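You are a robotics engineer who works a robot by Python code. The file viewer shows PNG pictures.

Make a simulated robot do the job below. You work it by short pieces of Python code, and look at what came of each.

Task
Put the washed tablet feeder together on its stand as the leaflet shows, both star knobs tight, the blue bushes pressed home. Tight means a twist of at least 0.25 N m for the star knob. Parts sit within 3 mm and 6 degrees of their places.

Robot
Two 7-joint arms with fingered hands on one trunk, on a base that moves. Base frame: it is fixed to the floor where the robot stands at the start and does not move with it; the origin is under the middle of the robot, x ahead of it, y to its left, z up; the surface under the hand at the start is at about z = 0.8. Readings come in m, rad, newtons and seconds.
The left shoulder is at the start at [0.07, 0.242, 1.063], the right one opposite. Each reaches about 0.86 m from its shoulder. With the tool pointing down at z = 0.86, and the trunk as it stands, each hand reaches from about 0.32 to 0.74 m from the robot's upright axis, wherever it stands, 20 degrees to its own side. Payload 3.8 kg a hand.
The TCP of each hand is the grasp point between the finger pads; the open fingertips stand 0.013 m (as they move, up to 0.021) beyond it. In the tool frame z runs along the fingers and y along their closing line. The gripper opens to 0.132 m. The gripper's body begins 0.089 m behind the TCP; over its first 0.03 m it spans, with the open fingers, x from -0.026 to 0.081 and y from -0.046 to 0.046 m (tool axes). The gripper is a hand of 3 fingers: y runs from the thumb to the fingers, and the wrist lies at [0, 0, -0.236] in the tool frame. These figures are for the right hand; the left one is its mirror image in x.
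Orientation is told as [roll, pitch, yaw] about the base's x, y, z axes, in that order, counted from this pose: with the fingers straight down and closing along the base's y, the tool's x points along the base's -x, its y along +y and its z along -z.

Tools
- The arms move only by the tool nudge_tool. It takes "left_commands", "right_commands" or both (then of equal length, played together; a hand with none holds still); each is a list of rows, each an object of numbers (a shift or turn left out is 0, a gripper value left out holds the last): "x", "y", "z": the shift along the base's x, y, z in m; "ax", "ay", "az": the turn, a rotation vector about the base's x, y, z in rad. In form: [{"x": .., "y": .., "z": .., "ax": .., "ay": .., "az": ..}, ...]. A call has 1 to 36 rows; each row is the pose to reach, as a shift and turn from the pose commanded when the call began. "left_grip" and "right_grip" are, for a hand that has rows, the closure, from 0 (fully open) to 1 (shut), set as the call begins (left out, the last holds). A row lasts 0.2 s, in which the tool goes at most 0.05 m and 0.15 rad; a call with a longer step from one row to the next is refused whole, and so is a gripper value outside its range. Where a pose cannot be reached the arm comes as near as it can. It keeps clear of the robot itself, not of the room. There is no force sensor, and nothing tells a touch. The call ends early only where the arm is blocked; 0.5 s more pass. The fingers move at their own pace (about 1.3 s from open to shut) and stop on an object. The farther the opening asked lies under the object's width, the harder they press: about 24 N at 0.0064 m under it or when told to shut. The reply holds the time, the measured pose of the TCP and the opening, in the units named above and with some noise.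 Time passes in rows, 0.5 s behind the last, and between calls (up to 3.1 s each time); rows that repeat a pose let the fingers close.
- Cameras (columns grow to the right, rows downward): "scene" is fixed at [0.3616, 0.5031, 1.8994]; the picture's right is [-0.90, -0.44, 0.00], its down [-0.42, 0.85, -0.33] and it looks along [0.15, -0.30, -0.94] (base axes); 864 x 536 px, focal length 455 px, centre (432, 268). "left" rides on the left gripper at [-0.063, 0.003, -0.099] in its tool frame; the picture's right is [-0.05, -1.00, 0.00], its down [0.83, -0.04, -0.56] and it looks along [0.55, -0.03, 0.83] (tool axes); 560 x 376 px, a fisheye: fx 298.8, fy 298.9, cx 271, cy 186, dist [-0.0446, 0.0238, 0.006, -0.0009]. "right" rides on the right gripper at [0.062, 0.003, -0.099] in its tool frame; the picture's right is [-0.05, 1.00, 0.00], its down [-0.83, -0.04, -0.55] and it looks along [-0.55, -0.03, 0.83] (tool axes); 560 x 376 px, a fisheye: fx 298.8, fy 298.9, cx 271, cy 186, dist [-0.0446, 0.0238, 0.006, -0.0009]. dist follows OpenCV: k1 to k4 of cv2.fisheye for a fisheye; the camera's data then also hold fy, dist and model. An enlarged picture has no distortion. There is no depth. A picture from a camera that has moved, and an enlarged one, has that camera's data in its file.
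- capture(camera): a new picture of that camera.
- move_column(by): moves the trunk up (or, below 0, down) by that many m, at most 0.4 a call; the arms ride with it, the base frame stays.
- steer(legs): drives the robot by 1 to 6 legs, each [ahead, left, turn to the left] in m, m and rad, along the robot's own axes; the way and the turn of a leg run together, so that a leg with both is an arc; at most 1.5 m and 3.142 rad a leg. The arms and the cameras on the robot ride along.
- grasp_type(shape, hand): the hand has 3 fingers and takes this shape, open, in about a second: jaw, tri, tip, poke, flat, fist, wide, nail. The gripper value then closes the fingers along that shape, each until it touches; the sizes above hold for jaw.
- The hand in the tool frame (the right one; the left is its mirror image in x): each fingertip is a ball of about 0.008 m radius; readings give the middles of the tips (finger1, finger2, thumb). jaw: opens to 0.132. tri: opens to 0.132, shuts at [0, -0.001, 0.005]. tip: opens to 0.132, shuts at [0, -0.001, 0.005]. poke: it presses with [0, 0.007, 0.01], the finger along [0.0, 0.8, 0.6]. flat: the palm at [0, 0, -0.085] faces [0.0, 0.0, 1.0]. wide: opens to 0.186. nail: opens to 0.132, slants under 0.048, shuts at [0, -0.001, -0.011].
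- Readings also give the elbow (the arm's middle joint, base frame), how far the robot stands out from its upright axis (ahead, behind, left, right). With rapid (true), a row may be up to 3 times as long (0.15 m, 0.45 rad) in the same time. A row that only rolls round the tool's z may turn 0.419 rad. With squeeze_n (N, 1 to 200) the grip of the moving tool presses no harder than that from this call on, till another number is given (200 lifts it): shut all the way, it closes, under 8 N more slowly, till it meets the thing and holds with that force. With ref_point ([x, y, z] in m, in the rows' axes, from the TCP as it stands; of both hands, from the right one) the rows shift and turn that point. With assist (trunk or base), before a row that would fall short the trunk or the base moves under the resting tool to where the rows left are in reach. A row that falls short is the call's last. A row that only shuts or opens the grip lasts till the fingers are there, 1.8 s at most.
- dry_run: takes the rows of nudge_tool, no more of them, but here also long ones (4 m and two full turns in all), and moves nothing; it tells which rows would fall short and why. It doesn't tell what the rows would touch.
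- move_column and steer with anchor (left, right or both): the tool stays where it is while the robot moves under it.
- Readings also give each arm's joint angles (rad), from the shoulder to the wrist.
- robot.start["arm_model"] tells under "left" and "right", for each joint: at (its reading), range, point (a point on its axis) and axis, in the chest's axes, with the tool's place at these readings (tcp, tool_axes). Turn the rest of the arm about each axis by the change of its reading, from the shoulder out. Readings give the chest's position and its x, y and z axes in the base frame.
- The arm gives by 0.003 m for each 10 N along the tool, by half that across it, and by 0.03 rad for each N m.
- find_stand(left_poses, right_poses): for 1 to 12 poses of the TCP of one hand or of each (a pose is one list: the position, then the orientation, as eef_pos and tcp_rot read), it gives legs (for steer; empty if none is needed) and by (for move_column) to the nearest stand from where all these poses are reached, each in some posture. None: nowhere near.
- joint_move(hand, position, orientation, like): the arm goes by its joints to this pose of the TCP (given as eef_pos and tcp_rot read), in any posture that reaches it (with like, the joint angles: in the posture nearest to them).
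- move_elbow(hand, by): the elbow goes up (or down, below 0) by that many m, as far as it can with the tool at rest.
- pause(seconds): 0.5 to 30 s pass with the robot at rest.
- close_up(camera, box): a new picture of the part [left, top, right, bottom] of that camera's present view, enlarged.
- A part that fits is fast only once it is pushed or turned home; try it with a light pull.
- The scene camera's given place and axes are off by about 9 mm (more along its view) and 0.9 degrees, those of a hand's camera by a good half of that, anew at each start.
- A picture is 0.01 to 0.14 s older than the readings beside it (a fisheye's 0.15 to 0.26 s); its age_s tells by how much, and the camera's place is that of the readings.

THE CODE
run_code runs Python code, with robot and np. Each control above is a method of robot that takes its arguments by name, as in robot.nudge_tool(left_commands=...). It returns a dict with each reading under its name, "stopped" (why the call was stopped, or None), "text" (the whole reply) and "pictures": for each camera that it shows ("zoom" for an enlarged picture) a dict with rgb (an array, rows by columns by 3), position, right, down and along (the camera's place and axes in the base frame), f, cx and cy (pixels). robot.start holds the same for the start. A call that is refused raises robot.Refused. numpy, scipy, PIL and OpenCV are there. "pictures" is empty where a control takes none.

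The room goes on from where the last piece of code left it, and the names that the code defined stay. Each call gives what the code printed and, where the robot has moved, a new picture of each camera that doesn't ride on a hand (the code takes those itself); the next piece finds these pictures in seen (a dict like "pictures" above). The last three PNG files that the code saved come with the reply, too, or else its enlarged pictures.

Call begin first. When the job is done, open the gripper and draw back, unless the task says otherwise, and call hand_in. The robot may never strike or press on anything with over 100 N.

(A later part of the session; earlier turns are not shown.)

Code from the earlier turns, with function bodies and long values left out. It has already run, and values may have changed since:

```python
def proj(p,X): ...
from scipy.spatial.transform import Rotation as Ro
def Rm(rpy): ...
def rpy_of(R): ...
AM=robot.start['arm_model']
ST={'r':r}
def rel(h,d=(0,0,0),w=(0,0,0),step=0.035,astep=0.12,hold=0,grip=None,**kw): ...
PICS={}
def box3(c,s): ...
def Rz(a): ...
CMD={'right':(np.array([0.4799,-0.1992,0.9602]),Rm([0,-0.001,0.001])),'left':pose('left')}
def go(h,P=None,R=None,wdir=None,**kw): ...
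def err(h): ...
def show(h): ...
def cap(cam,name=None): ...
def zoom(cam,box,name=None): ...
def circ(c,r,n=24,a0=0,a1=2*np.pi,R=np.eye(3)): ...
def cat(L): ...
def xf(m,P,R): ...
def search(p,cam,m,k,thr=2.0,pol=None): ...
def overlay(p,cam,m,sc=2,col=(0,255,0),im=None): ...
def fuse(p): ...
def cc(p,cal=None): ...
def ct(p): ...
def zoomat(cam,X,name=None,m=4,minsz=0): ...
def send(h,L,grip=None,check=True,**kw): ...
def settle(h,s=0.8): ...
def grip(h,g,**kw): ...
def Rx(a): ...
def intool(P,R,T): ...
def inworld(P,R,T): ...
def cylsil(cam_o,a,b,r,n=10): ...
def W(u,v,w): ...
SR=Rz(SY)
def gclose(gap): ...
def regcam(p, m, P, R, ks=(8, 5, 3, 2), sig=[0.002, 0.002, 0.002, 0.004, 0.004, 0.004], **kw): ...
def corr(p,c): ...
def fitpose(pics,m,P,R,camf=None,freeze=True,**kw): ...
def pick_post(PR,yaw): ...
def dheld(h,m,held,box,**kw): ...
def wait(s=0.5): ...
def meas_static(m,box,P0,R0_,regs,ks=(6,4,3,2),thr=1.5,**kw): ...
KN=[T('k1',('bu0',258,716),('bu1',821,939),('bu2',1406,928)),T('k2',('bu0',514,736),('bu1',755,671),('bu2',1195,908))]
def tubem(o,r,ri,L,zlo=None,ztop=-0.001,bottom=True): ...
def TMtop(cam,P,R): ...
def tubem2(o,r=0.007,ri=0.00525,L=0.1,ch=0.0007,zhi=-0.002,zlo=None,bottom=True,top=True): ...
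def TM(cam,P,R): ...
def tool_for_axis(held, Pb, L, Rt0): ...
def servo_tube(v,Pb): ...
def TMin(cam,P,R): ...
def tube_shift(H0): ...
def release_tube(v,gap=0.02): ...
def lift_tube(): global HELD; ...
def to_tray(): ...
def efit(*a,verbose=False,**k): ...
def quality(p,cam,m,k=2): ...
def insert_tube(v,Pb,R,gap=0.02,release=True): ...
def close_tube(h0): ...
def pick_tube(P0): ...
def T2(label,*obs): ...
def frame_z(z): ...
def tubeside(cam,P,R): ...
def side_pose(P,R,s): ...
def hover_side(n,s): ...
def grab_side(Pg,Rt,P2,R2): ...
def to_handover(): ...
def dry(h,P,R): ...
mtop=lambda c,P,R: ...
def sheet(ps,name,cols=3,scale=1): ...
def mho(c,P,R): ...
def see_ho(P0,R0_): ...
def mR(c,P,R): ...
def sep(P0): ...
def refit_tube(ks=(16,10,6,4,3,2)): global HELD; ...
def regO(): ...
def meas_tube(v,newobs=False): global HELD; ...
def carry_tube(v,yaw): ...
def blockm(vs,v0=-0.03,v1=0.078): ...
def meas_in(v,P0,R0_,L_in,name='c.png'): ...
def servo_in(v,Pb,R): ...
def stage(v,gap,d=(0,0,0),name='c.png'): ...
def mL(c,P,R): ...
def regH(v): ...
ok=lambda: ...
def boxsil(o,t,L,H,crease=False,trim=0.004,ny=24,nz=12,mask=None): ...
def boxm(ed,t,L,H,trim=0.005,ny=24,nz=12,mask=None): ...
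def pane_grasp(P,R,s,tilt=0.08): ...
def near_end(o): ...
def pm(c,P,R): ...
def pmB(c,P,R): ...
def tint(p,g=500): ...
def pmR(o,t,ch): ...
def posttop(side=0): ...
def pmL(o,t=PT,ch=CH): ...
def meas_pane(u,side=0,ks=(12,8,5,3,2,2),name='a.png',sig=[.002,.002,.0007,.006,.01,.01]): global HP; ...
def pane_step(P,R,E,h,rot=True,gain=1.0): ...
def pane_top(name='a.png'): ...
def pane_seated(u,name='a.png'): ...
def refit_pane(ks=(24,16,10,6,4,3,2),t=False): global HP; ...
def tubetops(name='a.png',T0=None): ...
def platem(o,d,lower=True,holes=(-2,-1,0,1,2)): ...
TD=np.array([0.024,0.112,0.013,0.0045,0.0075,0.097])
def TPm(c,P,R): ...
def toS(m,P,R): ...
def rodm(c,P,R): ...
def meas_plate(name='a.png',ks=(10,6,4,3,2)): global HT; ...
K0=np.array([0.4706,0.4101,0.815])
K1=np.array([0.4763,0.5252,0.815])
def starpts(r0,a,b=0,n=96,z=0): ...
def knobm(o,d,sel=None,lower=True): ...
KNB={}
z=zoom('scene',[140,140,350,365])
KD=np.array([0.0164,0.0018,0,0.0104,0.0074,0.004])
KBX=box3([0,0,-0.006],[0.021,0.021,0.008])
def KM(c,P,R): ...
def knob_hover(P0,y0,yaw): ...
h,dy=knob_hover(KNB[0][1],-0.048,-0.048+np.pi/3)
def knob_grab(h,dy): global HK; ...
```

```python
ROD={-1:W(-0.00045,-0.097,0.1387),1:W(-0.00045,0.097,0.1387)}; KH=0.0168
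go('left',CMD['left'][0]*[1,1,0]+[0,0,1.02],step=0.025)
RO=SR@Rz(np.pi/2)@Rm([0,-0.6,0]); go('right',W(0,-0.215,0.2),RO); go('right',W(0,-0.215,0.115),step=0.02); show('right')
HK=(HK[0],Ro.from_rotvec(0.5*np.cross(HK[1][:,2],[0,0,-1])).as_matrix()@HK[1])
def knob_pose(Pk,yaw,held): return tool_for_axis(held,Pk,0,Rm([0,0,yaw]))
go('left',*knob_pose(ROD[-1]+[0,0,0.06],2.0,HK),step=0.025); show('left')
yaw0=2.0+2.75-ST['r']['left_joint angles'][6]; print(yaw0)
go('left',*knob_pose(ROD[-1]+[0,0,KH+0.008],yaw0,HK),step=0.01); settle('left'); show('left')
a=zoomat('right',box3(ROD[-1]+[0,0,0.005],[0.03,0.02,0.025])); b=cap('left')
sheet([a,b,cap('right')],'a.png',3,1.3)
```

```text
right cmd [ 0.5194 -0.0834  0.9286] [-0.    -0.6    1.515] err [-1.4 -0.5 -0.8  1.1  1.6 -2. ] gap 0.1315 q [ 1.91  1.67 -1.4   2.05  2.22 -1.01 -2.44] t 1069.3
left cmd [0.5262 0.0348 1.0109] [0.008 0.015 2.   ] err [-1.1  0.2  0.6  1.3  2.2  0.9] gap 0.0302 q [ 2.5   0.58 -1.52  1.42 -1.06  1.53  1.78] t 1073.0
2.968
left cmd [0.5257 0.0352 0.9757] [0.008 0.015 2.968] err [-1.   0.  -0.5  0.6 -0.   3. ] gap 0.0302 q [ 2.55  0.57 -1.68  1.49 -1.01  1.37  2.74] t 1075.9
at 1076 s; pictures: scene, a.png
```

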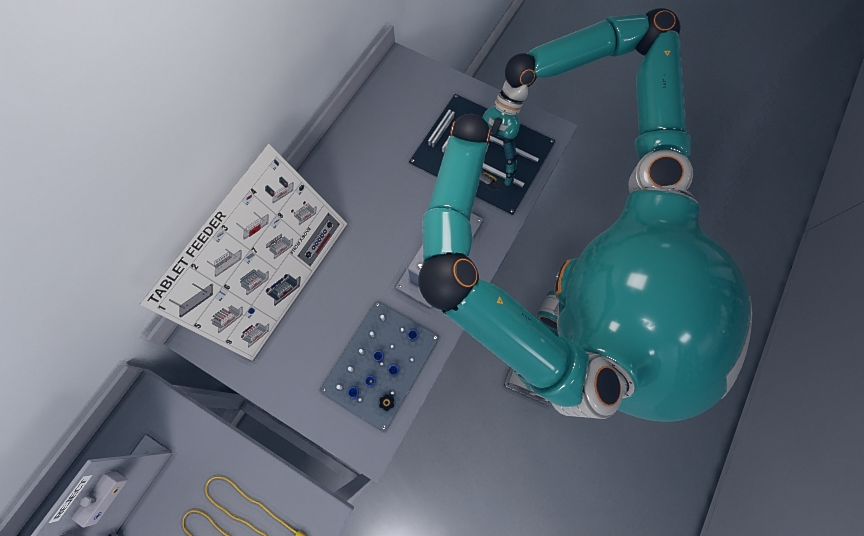

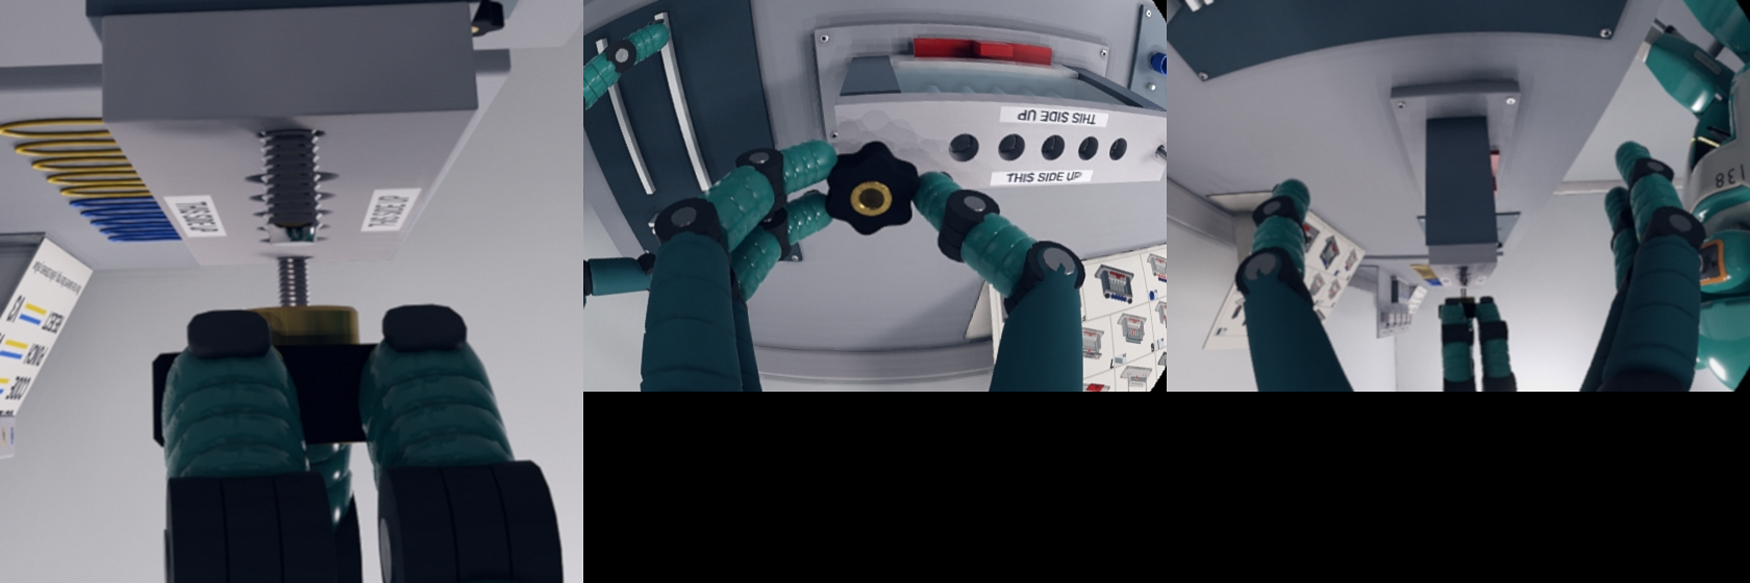

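```python
PLT=(W(-0.00075,-0.00005,0.124),SR@Rz(0.0016))
def TPv(c,P,R):
    o=R.T@(c['position']-P); return platem(o,TD)
def hubm(o,rh=0.0095):
    a0=np.arctan2(o[1],o[0]); return cat([cylsil(o,[0,0,-KH+0.0008],[0,0,-0.012],rh,6),circ([0,0,-KH],rh-0.0003,24,a0-1.2,a0+1.2),circ([0,0,-KD[3]],0.0165,16,a0-0.7,a0+0.7),circ([0,0,0],0.0165,16,a0+np.pi-0.7,a0+np.pi+0.7)])
def reg_plate(h,sg,full=True):
    q=zoomat(h,box3(W(0,sg*0.06,0.118),[0.026,0.056,0.008]) if h=='left' else box3(W(0,sg*0.09,0.118),[0.026,0.024,0.008]))
    return q,regcam(q,TPv,*PLT,ks=(10,6,4,3,2),thr=1.5,free=(0,1,2) if full else (0,1),sig=None)
q,cl=reg_plate('left',-1,False); ov=ST['ov']
q2=zoomat('right',box3(ROD[-1]+[0,0,0.0],[0.026,0.016,0.03])); 
mm=lambda c,P,R:cat([platem(R.T@(c['position']-P),TD,holes=()),cylsil(R.T@(c['position']-P),[0.0003,-0.097,0.002],[0.0003,-0.097,0.012],0.0038,8)])
cr=regcam(q2,mm,*PLT,ks=(10,6,4,3,2),thr=1.5,free=(0,2),sig=None); FR=fuse(q2)
HK=dheld('left',KM,HK,KBX,ks=(8,5,3,2),thr=4,free=(0,1,2,5)); ov+=ST['ov']
Pk,Rk=inworld(*HK,fuse(q)); Pk=cl[0]@Pk+cl[1]; print((SR.T@(Pk+Rk@[0,0,-KH]-ROD[-1]))*1000,Rk[:,2])
c=corr(q2,cr); ov.append(overlay(q2,c,xf(hubm(Rk.T@(c['position']-Pk)),Pk,Rk),sc=1.5,col=(255,0,0),im=overlay(q2,c,xf(mm(c,*PLT),*PLT),sc=1.5)))
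sheet(ov[:2],'a.png',2); sheet([ov[2][::-1,::-1].copy()],'b.png',1,1.5)
```

```text
reg left [ 0.36 -0.1   0.  ] [0. 0. 0.]
  reg right [-0.64  0.    0.42] [0. 0. 0.]
   shift in hand [ 0.22 -0.25  0.64] [-0.  -0.  21.7] err [-1.   0.  -0.5  0.6 -0.   3. ] [0.6 1.1 0.5]
[-0.4843  0.2746  7.1606] [-0.0004  0.0005  1.    ]
at 1076 s; pictures: a.png, b.png
```

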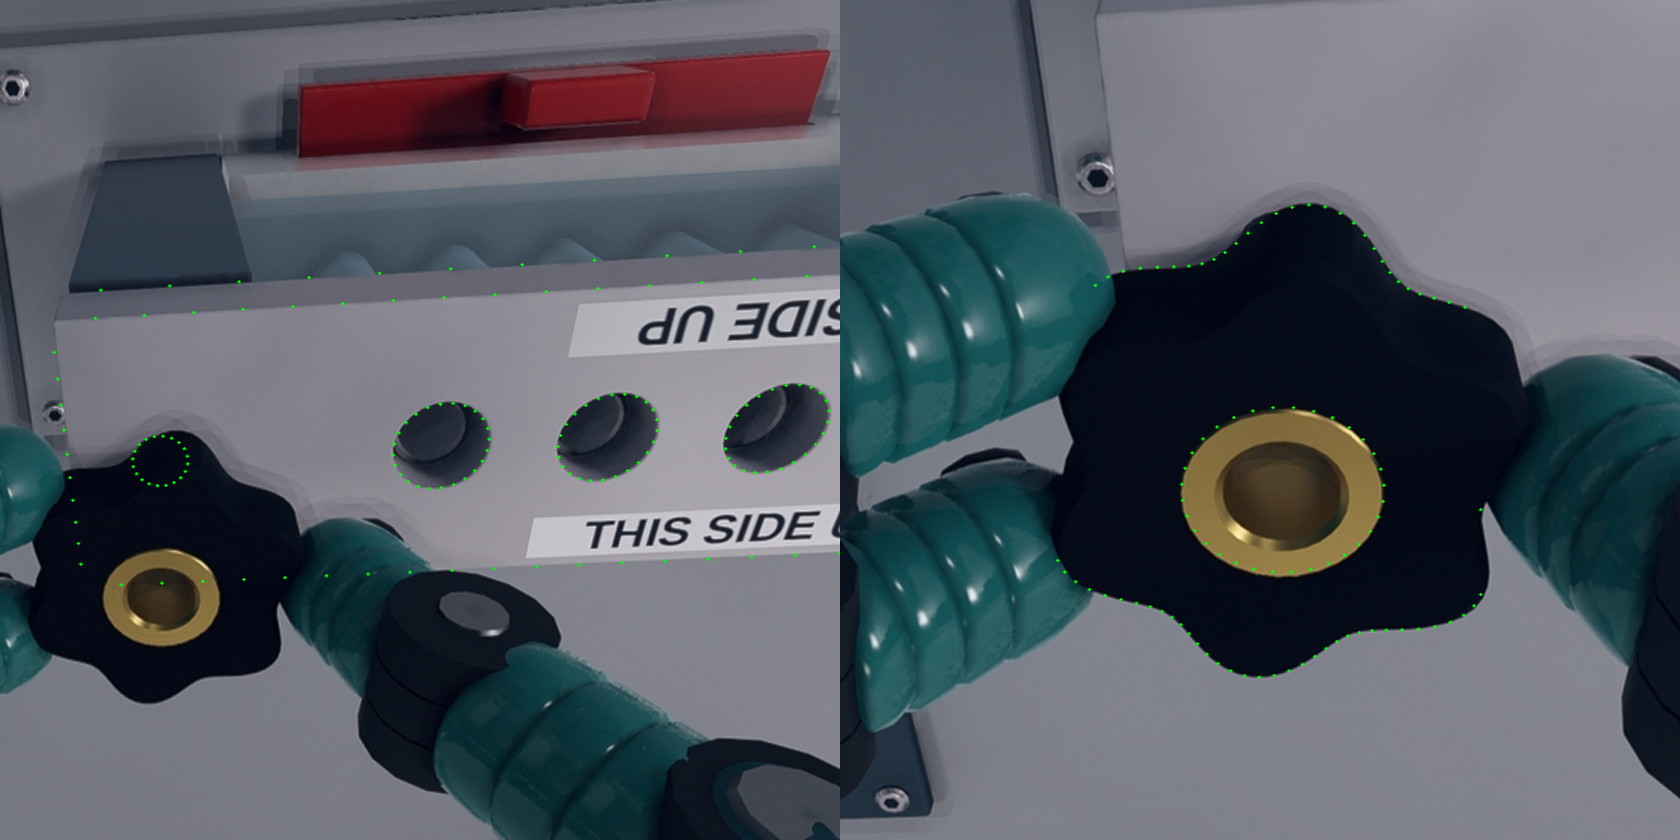

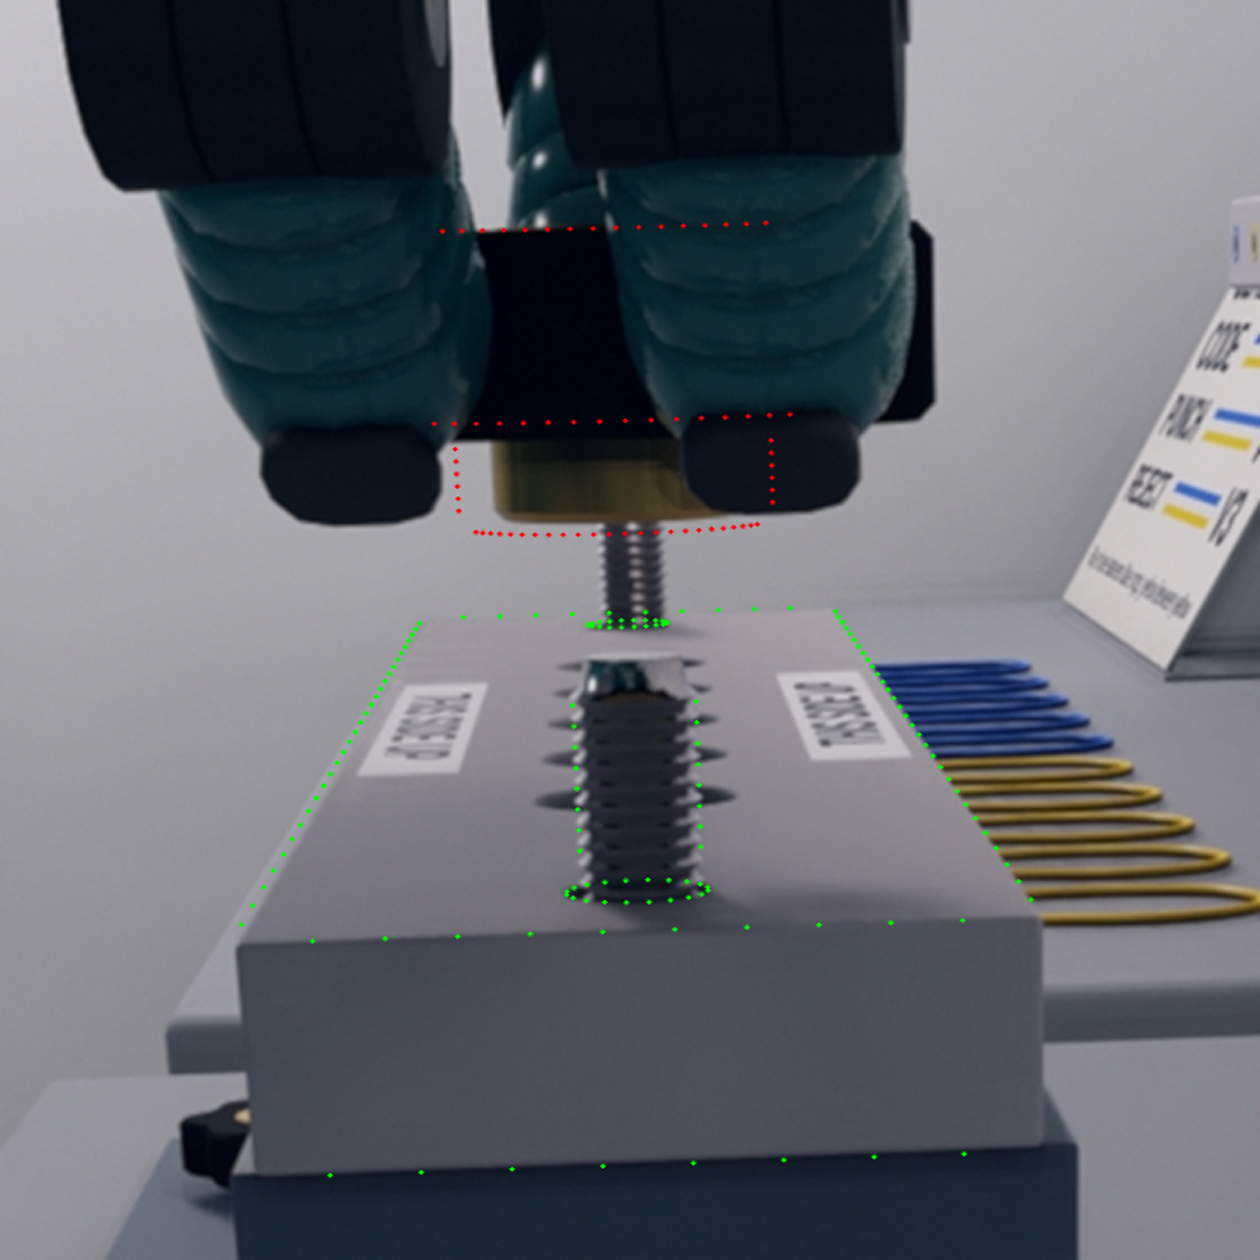

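```python
def knob_obs():
    q,cl=reg_plate('left',-1,False); T_=fuse(q); T_=(cl[0]@T_[0]+cl[1],T_[1])
    a=zoomat('left',KBX@CMD['left'][1].T+CMD['left'][0]); b=zoomat('right',box3(CMD['left'][0]+[0,0,-0.012],[0.024,0.01,0.02])); b['_f']=FR
    return T_,a,b
OBS=[knob_obs()]
for yw in(2.3,1.515):
    go('left',*knob_pose(ROD[-1]+[0,0,KH+0.006],yw,HK),step=0.01); settle('left'); OBS.append(knob_obs())
ims=[]
for T_,a,b in OBS:
    Pk,Rk=inworld(*HK,T_); c=corr(b,cr); ims.append(overlay(b,c,xf(hubm(Rk.T@(c['position']-Pk),0.008),Pk,Rk),sc=1.5,col=(255,0,0))[::-1,::-1].copy())
sheet(ims[1:],'a.png',2)
```

```text
reg left [ 0.36 -0.09  0.  ] [0. 0. 0.]
  reg left [0.78 0.08 0.  ] [0. 0. 0.]
  reg left [0.3  0.17 0.  ] [0. 0. 0.]
at 1081 s; pictures: scene, a.png
```

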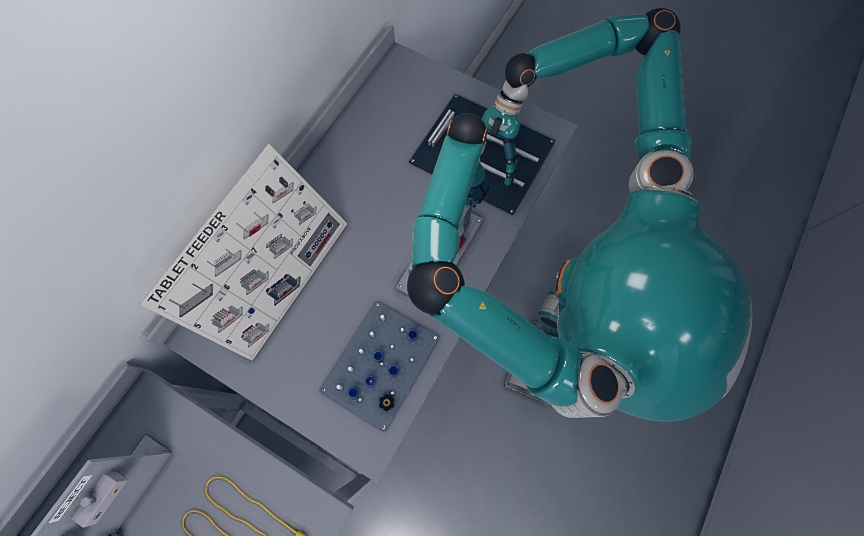

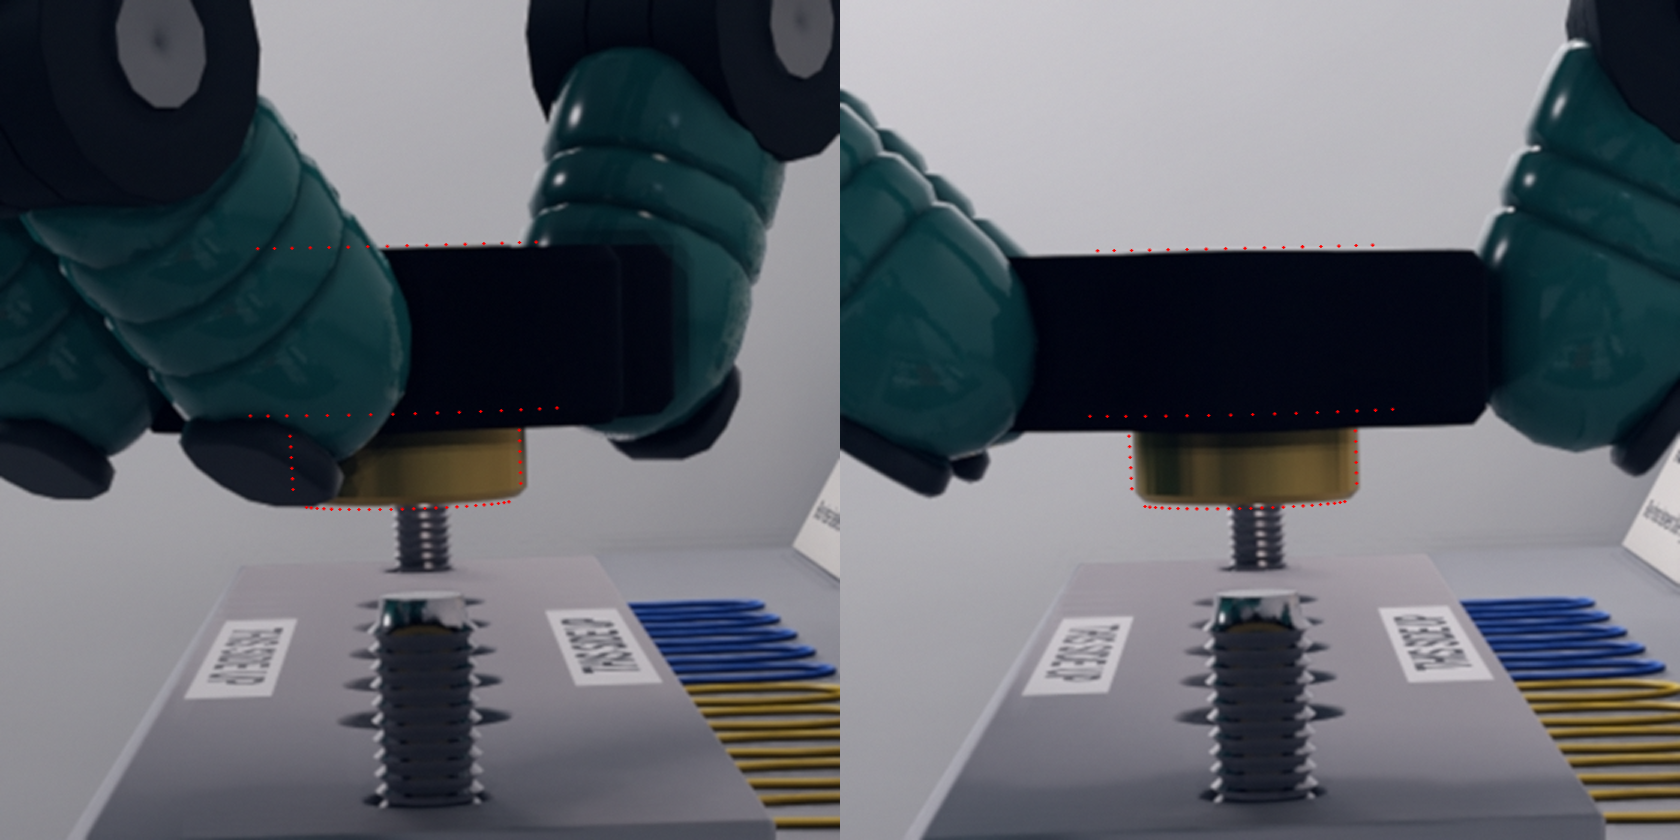

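```python
KD[3]=0.011; KH=0.0162
HK=dheld('left',KM,HK,KBX,ks=(8,5,3,2),thr=4,free=(0,1,2,5)); print(HK[0]*1000,HK[1][:,2])
def knob_err(sg):
    q,cl=reg_plate('left',sg,False); Pk,Rk=inworld(*HK,fuse(q)); e=SR.T@(Pk+cl[1]+Rk@[0,0,-KH]-ROD[sg]); print('hub - rod tip',(e*1000).round(2),Rk[:2,2].round(3)); return e
def side(sg):
    b=zoomat('right',box3(ROD[sg]+[0,0,0.002],[0.022,0.022,0.019])); b['_f']=FR; return b
def ruler(b,sg):
    c=corr(b,cr); o=c['position']-ROD[sg]; t=np.cross([0,0,1],o); t/=np.linalg.norm(t); n=np.cross(t,[0,0,1])
    pts=np.array([ROD[sg]+n*0.008+t*s*0.001+[0,0,k*0.001] for k in range(-15,6) for s in ((-0.5,0,0.5) if k%5==0 else (0,))])
    return overlay(b,c,pts,sc=1.5,col=(255,0,0))[::-1,::-1].copy()
go('left',*knob_pose(ROD[-1]+[0,0,KH+0.003],yaw0,HK),step=0.01); settle('left'); e=knob_err(-1)
rel('left',SR@np.r_[-e[:2],-e[2]-0.001],step=0.002); wait(0.6); e=knob_err(-1); i1=ruler(side(-1),-1)
rel('left',SR@np.r_[-e[:2]*0.5,-0.003],step=0.001); wait(0.6); e=knob_err(-1); i2=ruler(side(-1),-1)
H2=dheld('left',KM,HK,KBX,ks=(8,5,3,2),thr=4); sheet([i1,i2],'a.png',2)
```

```text
shift in hand [ 0.06 -0.41  0.02] [-0.  -0.   1.3] err [ 0.4 -0.1  0.7 -1.   3.2  5.9] [0.4 0.3 0.4]
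[ 0.3004  0.0534 -0.7415] [ 0.0149  0.0079 -0.9999]
  reg left [-0.11  0.03  0.  ] [0. 0. 0.]
hub - rod tip [-0.61 -0.03  2.86] [-0.001  0.   ]
  reg left [ 0.21 -0.44  0.  ] [0. 0. 0.]
hub - rod tip [ 0.36  0.44 -0.97] [-0.001  0.001]
  reg left [0.01 0.3  0.  ] [0. 0. 0.]
hub - rod tip [ 0.23 -0.22 -3.74] [-0.001  0.001]
   shift in hand [-0.07 -0.05 -0.39] [-14.9 -27.7   7.4] err [-0.2  1.   0.7  0.9 -0.3 -1. ] [0.7 0.3 1.2]
at 1087 s; pictures: scene, a.png
```

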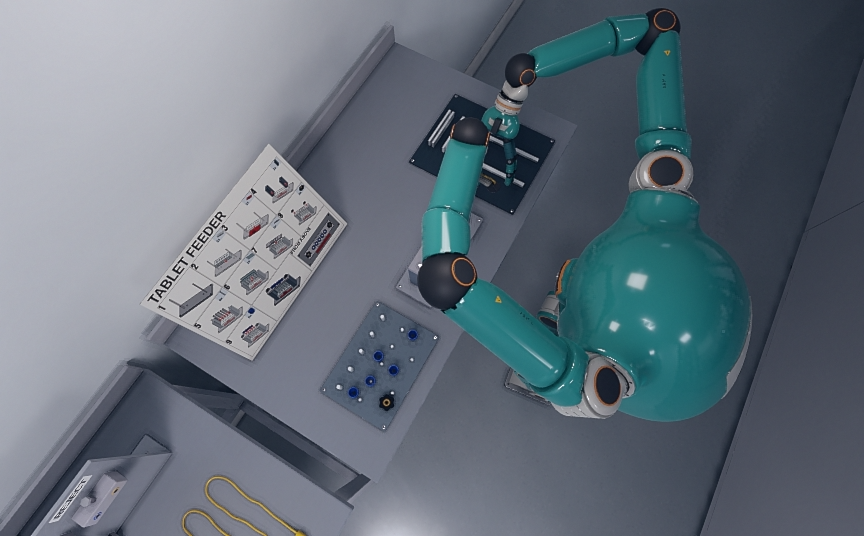

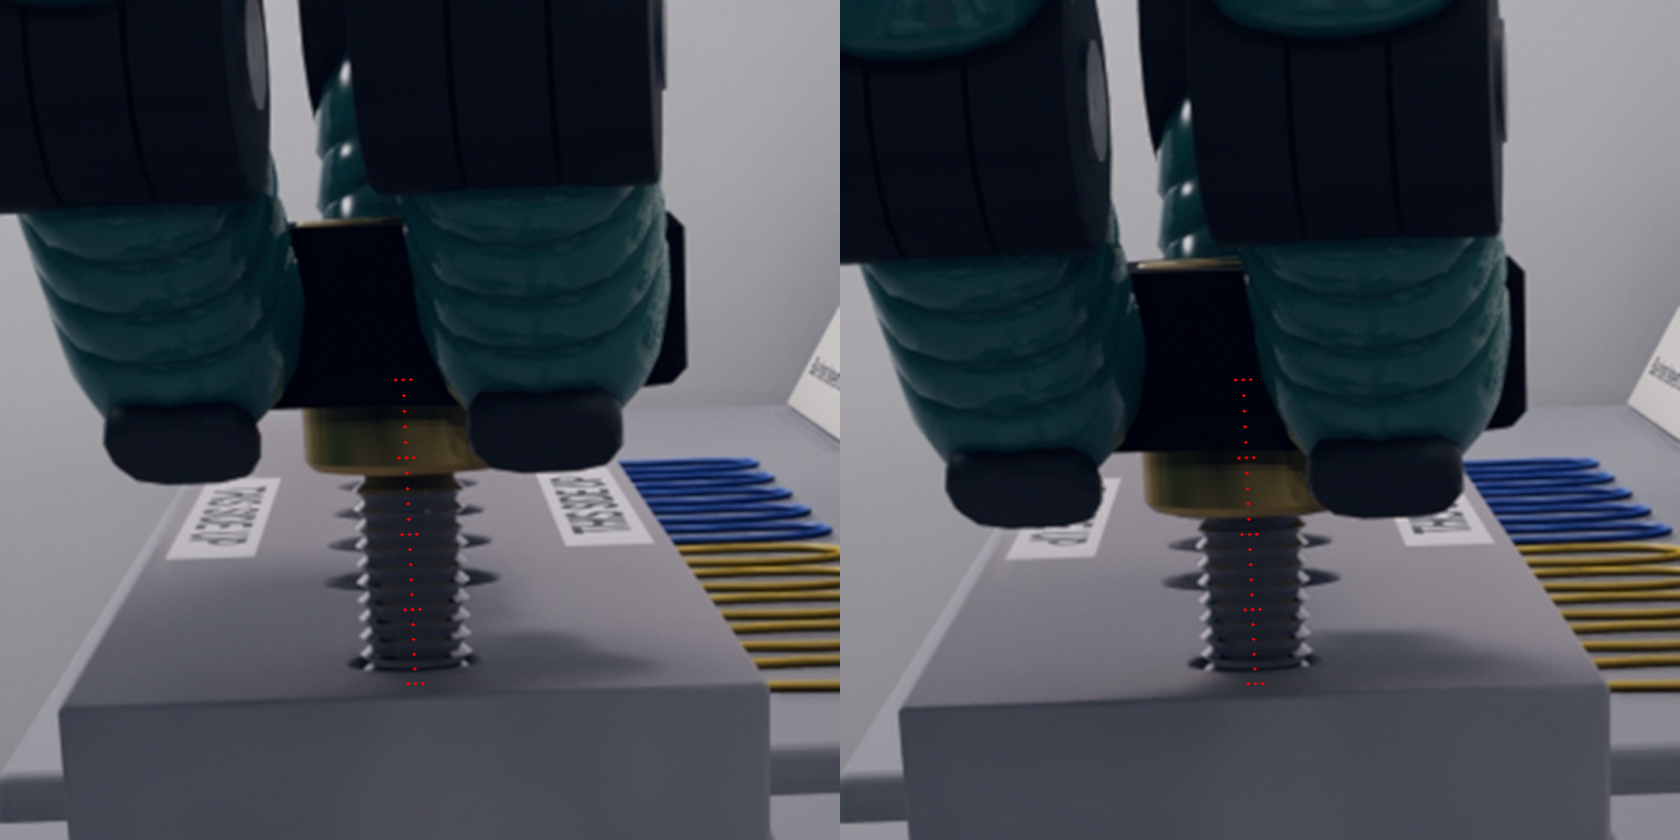

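```python
def knob_h(sg,h0,ks=(20,12,6,3,2)):
    b=side(sg); c=corr(b,cr); o=c['position']-ROD[sg]; a0=np.arctan2(o[1],o[0])
    m=cat([circ([0,0,0],0.0076,20,a0-0.7,a0+0.7)])
    P,_=fitpose([b],m,ROD[sg]+[0,0,h0],np.eye(3),free=(2,),ks=ks,camf=lambda p:c,thr=2); q=quality(b,c,xf(m,P,np.eye(3)))
    ST['kim']=ST['ov'][0][::-1,::-1].copy(); return P[2]-ROD[sg][2],q
hk=-0.0039; ims=[]
for i in range(3):
    rel('left',[0,0,-0.0012]); wait(0.6); h2,q=knob_h(-1,hk-0.0006); ims.append(ST['kim']); print('hub',round(h2*1000,2),q,'cmd',round((CMD['left'][0][2]-ROD[-1][2]-KH+0.0007)*1000,2),err('left').round(1))
    stop=hk-h2<0.0005; hk=h2
    if stop: break
sheet(ims,'a.png',3)
```

```text
hub -5.01 1.0 cmd -5.11 [-1.6  0.2 -0.1  0.9 -0.3 -1. ]
hub -6.6 0.95 cmd -6.31 [-1.3 -0.1  0.2  0.9 -0.3 -1. ]
hub -7.77 0.75 cmd -7.51 [-1.3  0.6  0.9  0.9 -0.3 -1. ]
at 1091 s; pictures: scene, a.png
```

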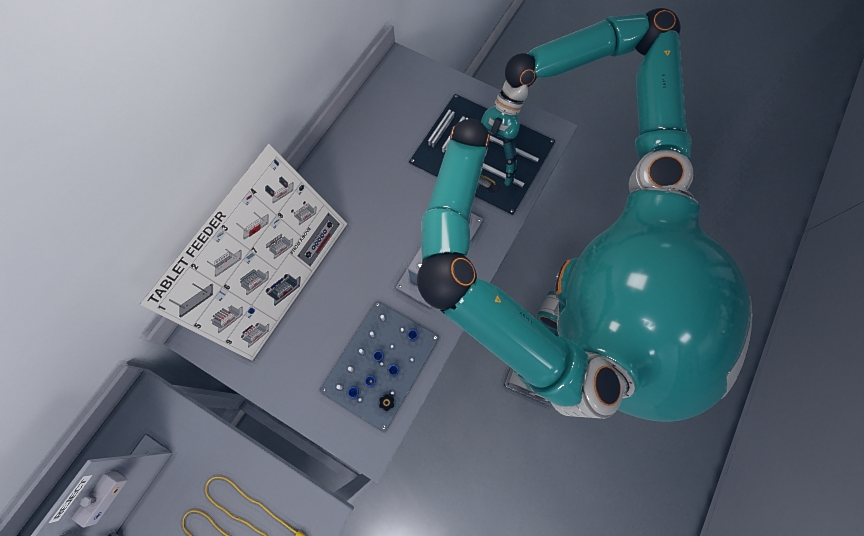

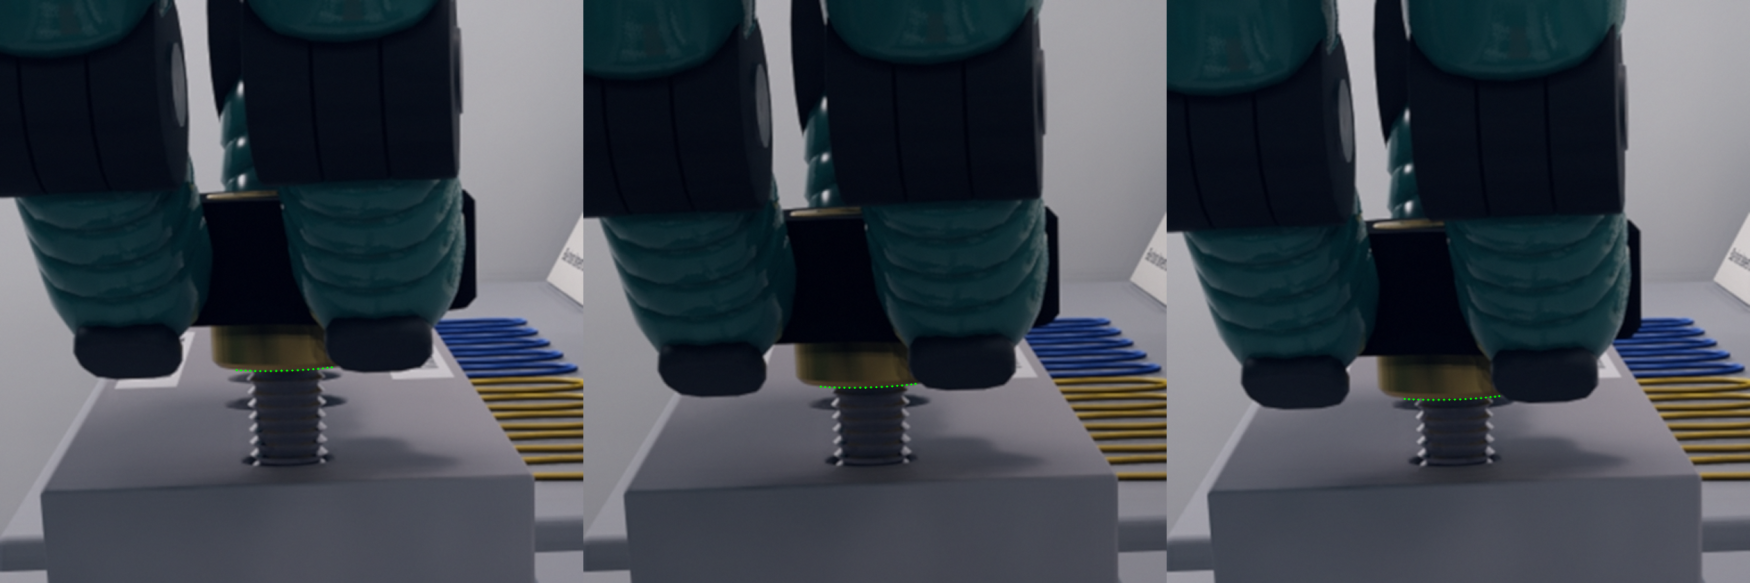

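```python
ims=[]
for i in range(6):
    rel('left',[0,0,-0.0011]); wait(0.6); h2,q=knob_h(-1,hk-0.0006); ims.append(ST['kim']); c_=(CMD['left'][0][2]-ROD[-1][2]-KH+0.0007); print('hub',round(h2*1000,2),q,'cmd',round(c_*1000,2),err('left').round(1))
    hk=h2
    if h2-c_>0.0009: break
sheet(ims[-3:],'a.png',3)
```

```text
hub -8.79 1.0 cmd -8.61 [-2.3 -0.6  1.4  0.9 -0.3 -1. ]
hub -9.67 0.85 cmd -9.71 [-1.   0.6 -0.1  0.9 -0.3 -1. ]
hub -9.73 0.9 cmd -10.81 [-1.   0.5  0.9  1.2  1.7 -1. ]
at 1094 s; pictures: scene, a.png
```

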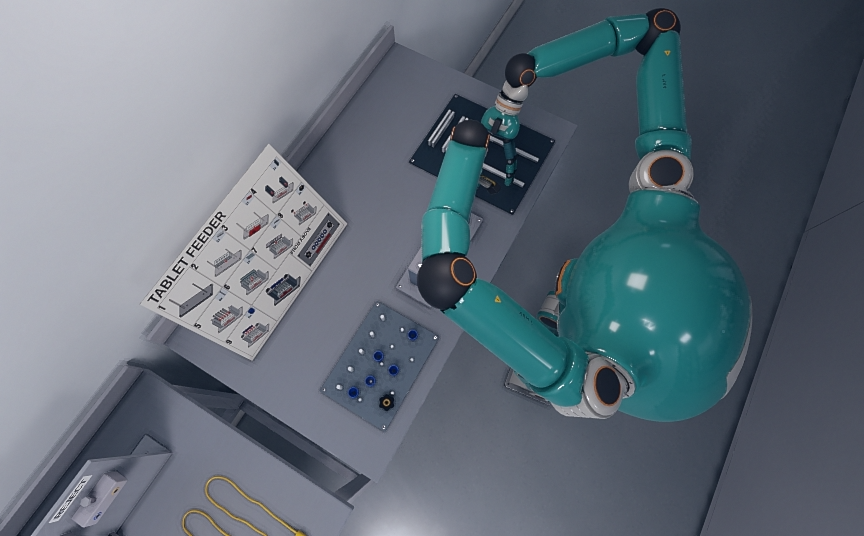

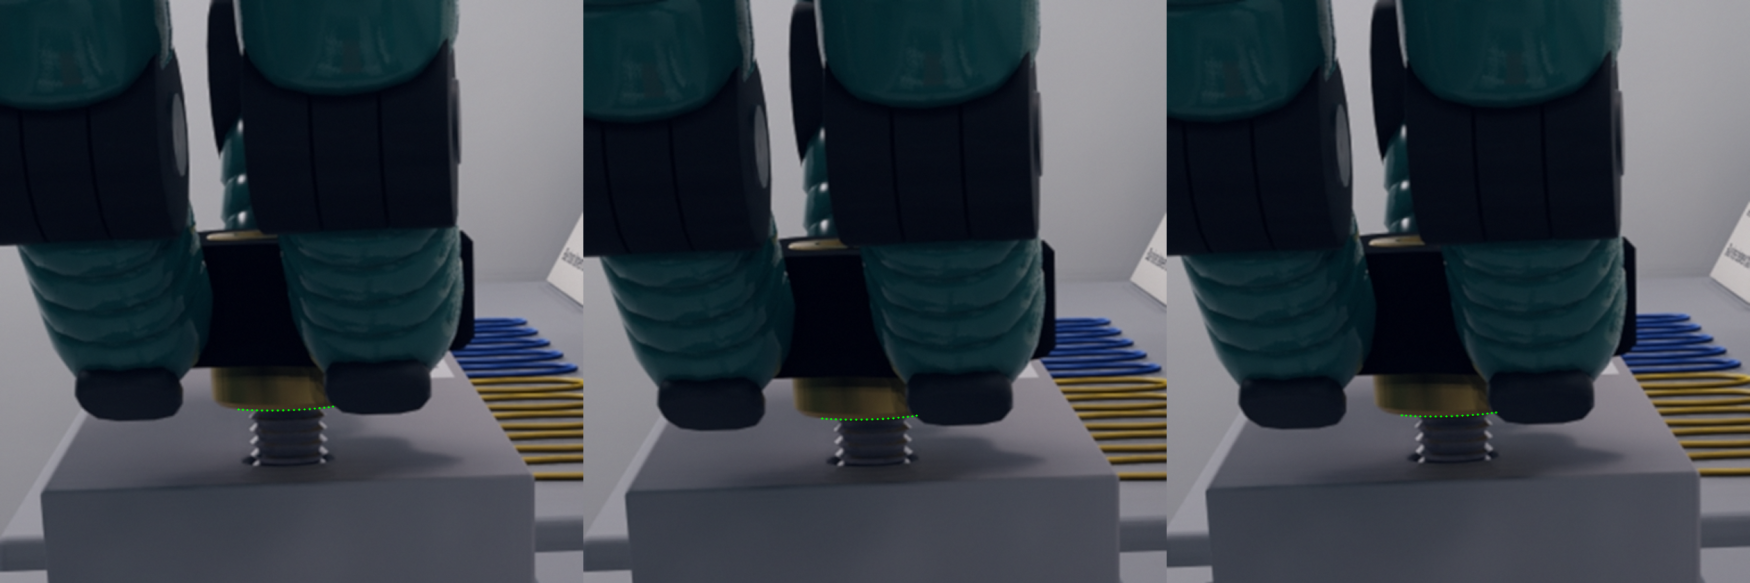

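```python
def turn(ang,dz=0,c=None,astep=0.14,**kw):
    P,R=CMD['left']; c=(P+R@HK[0]) if c is None else c; n=int(np.ceil(abs(ang)/astep)); assert n<=36
    L=[((Rz(ang*(i+1)/n)-np.eye(3))@((P-c)*[1,1,0])+[0,0,dz*(i+1)/n],np.array([0,0,ang*(i+1)/n])) for i in range(n)]
    return send('left',L,**kw)
ims=[]
for i in range(3):
    turn(-1.7,-0.00035); wait(0.5); h2,q=knob_h(-1,hk-0.0002,ks=(12,6,3,2)); ims.append(ST['kim']); hk=h2
    H2=dheld('left',KM,HK,KBX,ks=(8,5,3,2),thr=4,free=(0,1,2,5))
    print('hub',round(h2*1000,2),q,'cmd',round((CMD['left'][0][2]-ROD[-1][2]-KH+0.0007)*1000,2),'j7',ST['r']['left_joint angles'][6])
sheet(ims,'a.png',3)
```

```text
shift in hand [0.06 0.19 0.07] [-0.  -0.   8.3] err [ 0.6 -0.1  1.7 -0.  -3.  -1. ] [1.  0.1 1.6]
hub -10.1 0.95 cmd -11.16 j7 1.103
   shift in hand [0.21 0.19 0.08] [ 0.  -0.   8.5] err [ 0.9  0.6 -1.  -3.8 -1.4 -3. ] [ 0.9 -0.7  1.8]
hub -10.36 1.0 cmd -11.51 j7 -0.559
   shift in hand [0.37 0.21 0.28] [ 0.  -0.  17.8] err [-0.9  0.8  2.1 -1.1  1.8  2. ] [-1.2  0.4  1.9]
hub -10.79 0.9 cmd -11.86 j7 -2.217
at 1104 s; pictures: scene, a.png
```

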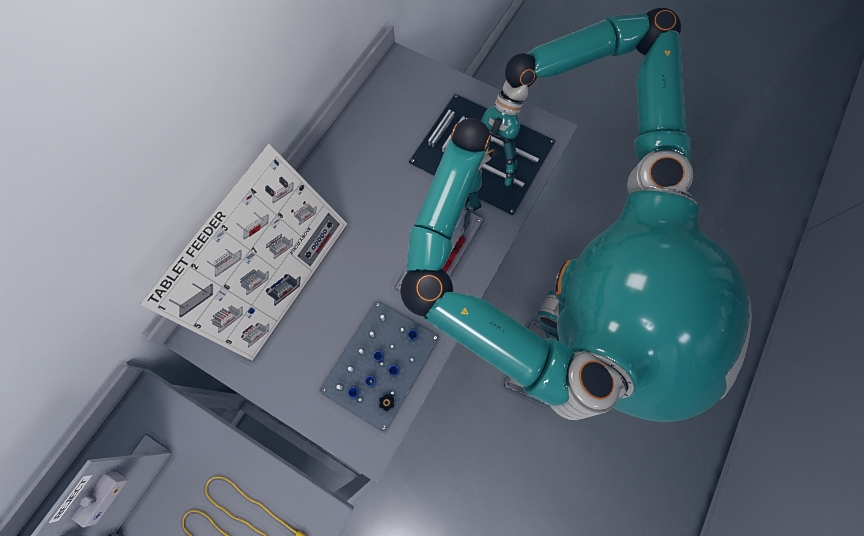

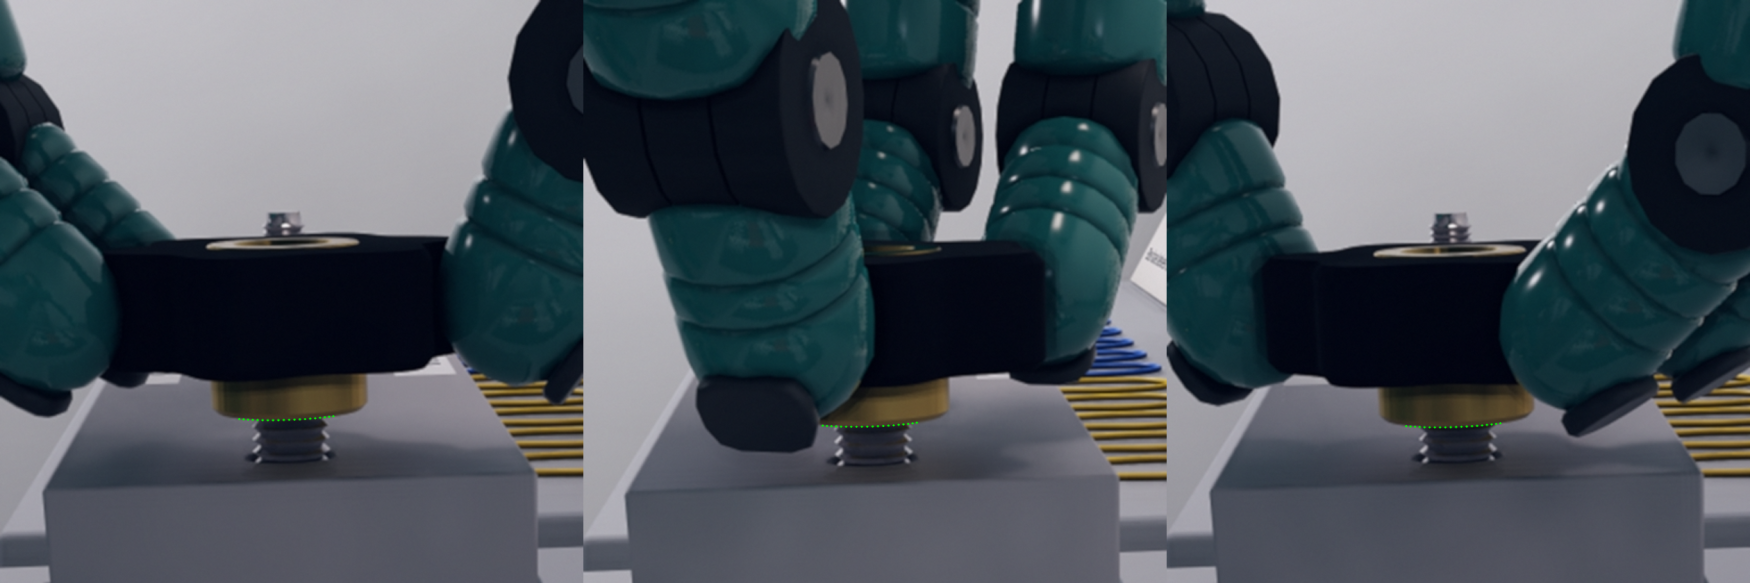

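```python
def regrip(sg,hk,j7=2.72,squeeze=200):
    global HK
    grip('left',gclose(0.048)); wait(0.5); assert ST['r']['left_fingertips'][0][1]>0.029, ST['r']['left_fingertips']
    P,R=CMD['left']; yw=rpy_of(R)[2]; Pt=ROD[sg]+KOFF+[0,0,hk+KH+0.0007]
    go('left',Pt+[0,0,0.003],[0,0,yw]); ang=j7-ST['r']['left_joint angles'][6]
    rel('left',w=[0,0,ang],astep=0.38); go('left',Pt); wait(0.5)
    p=zoomat('left',KBX+Pt); c=ct(p); best=None
    P0,_=fitpose([p],circ([0,0,0],KD[4],32),np.array([0,0,0.0007]),Rx(np.pi),free=(0,1),ks=(20,12,6,3,2),camf=ct,thr=4)
    for y in np.arange(0,np.pi/3,0.13):
        R0_=Rx(np.pi)@Rz(y); q=quality(p,c,xf(KM(c,P0,R0_),P0,R0_),k=8)
        m=xf(KM(c,P0,R0_),P0,R0_); qq,n,ok=search(p,c,m,12,4); s=np.mean(np.where(ok,np.abs(((proj(c,m[0])-qq)*n).sum(1)),12))
        if best is None or s<best[0]: best=(s,R0_)
    HK=fitpose([p],KM,P0,best[1],free=(0,1,5),ks=(10,6,3,2),camf=ct,thr=4); print('  knob in open hand',(HK[0]*1000).round(2))
    d=HK[0]-[0,0.0003,HK[0][2]]
    if np.linalg.norm(d)>0.0006: rel('left',CMD['left'][1]@d*[1,1,0]); HK=(HK[0]-d,HK[1])
    grip('left',gclose(0.04)); grip('left',1.0,squeeze_n=squeeze); wait(0.8)
    HK=dheld('left',KM,HK,KBX,ks=(8,5,3,2),thr=4,free=(0,1,5))
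def stroke(sg,hk,ang=-5.0):
    dz=ang/2/np.pi*0.00125; turn(ang,dz); wait(0.5); h2,q=knob_h(sg,hk+dz,ks=(12,6,3,2))
    H2=dheld('left',KM,HK,KBX,ks=(12,8,5,3,2),thr=4,free=(0,1,5)); print('hub',round(h2*1000,2),q,'j7',ST['r']['left_joint angles'][6],'gap',ST['r']['left_finger_gap']); return h2
KOFF=(CMD['left'][0]+CMD['left'][1]@HK[0]-ROD[-1])*[1,1,0]; print(KOFF*1000); KOFF=KOFF*0.5
ims=[]
for i in range(3):
    regrip(-1,hk); hk=stroke(-1,hk); ims.append(ST['kim'])
sheet(ims,'a.png',3)
```

```text
[ 0.4202 -0.2106  0.    ]
  knob in open hand [-0.26 -0.25  0.7 ]
   shift in hand [0.62 0.13 0.  ] [ 0.   0.  -4.6] err [-0.4  0.8 -0.3 -0.9  0.3  2.9] [0.  1.3 0.4]
   shift in hand [-0.1   0.03  0.  ] [  0.    0.  -18.6] err [ 0.2 -0.8 -0.9  3.3 -2.3 -0.1] [-1.1 -0.7 -0.4]
hub -11.79 0.95 j7 -2.279 gap 0.0285
  knob in open hand [-0.29 -0.87  0.7 ]
   shift in hand [0.   0.67 0.  ] [ 0.   0.  36.4] err [ 0.4  0.7 -0.7 -1.3 -0.6  1.9] [ 0.2 -0.3 -0.2]
   shift in hand [-0.02 -0.08  0.  ] [-0.   0.  16.4] err [-0.1  0.4  1.  -0.6 -0.8  6.9] [-1.3  0.3 -0. ]
hub -12.65 0.95 j7 -2.274 gap 0.0304
  knob in open hand [-0.56 -0.3   0.7 ]
   shift in hand [0.43 0.   0.  ] [-0.  -0.  -8.3] err [ 0.7 -0.9 -0.9 -1.3 -0.6 -0.1] [ 0.2  0.8 -1. ]
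   shift in hand [-0.07 -0.01  0.  ] [  0.    0.  -13.5] err [ 0.9 -0.2  0.2 -0.3 -2.2  6.9] [-1.   0.3 -1. ]
hub -13.55 0.65 j7 -2.272 gap 0.0293
at 1159 s; pictures: scene, a.png
```

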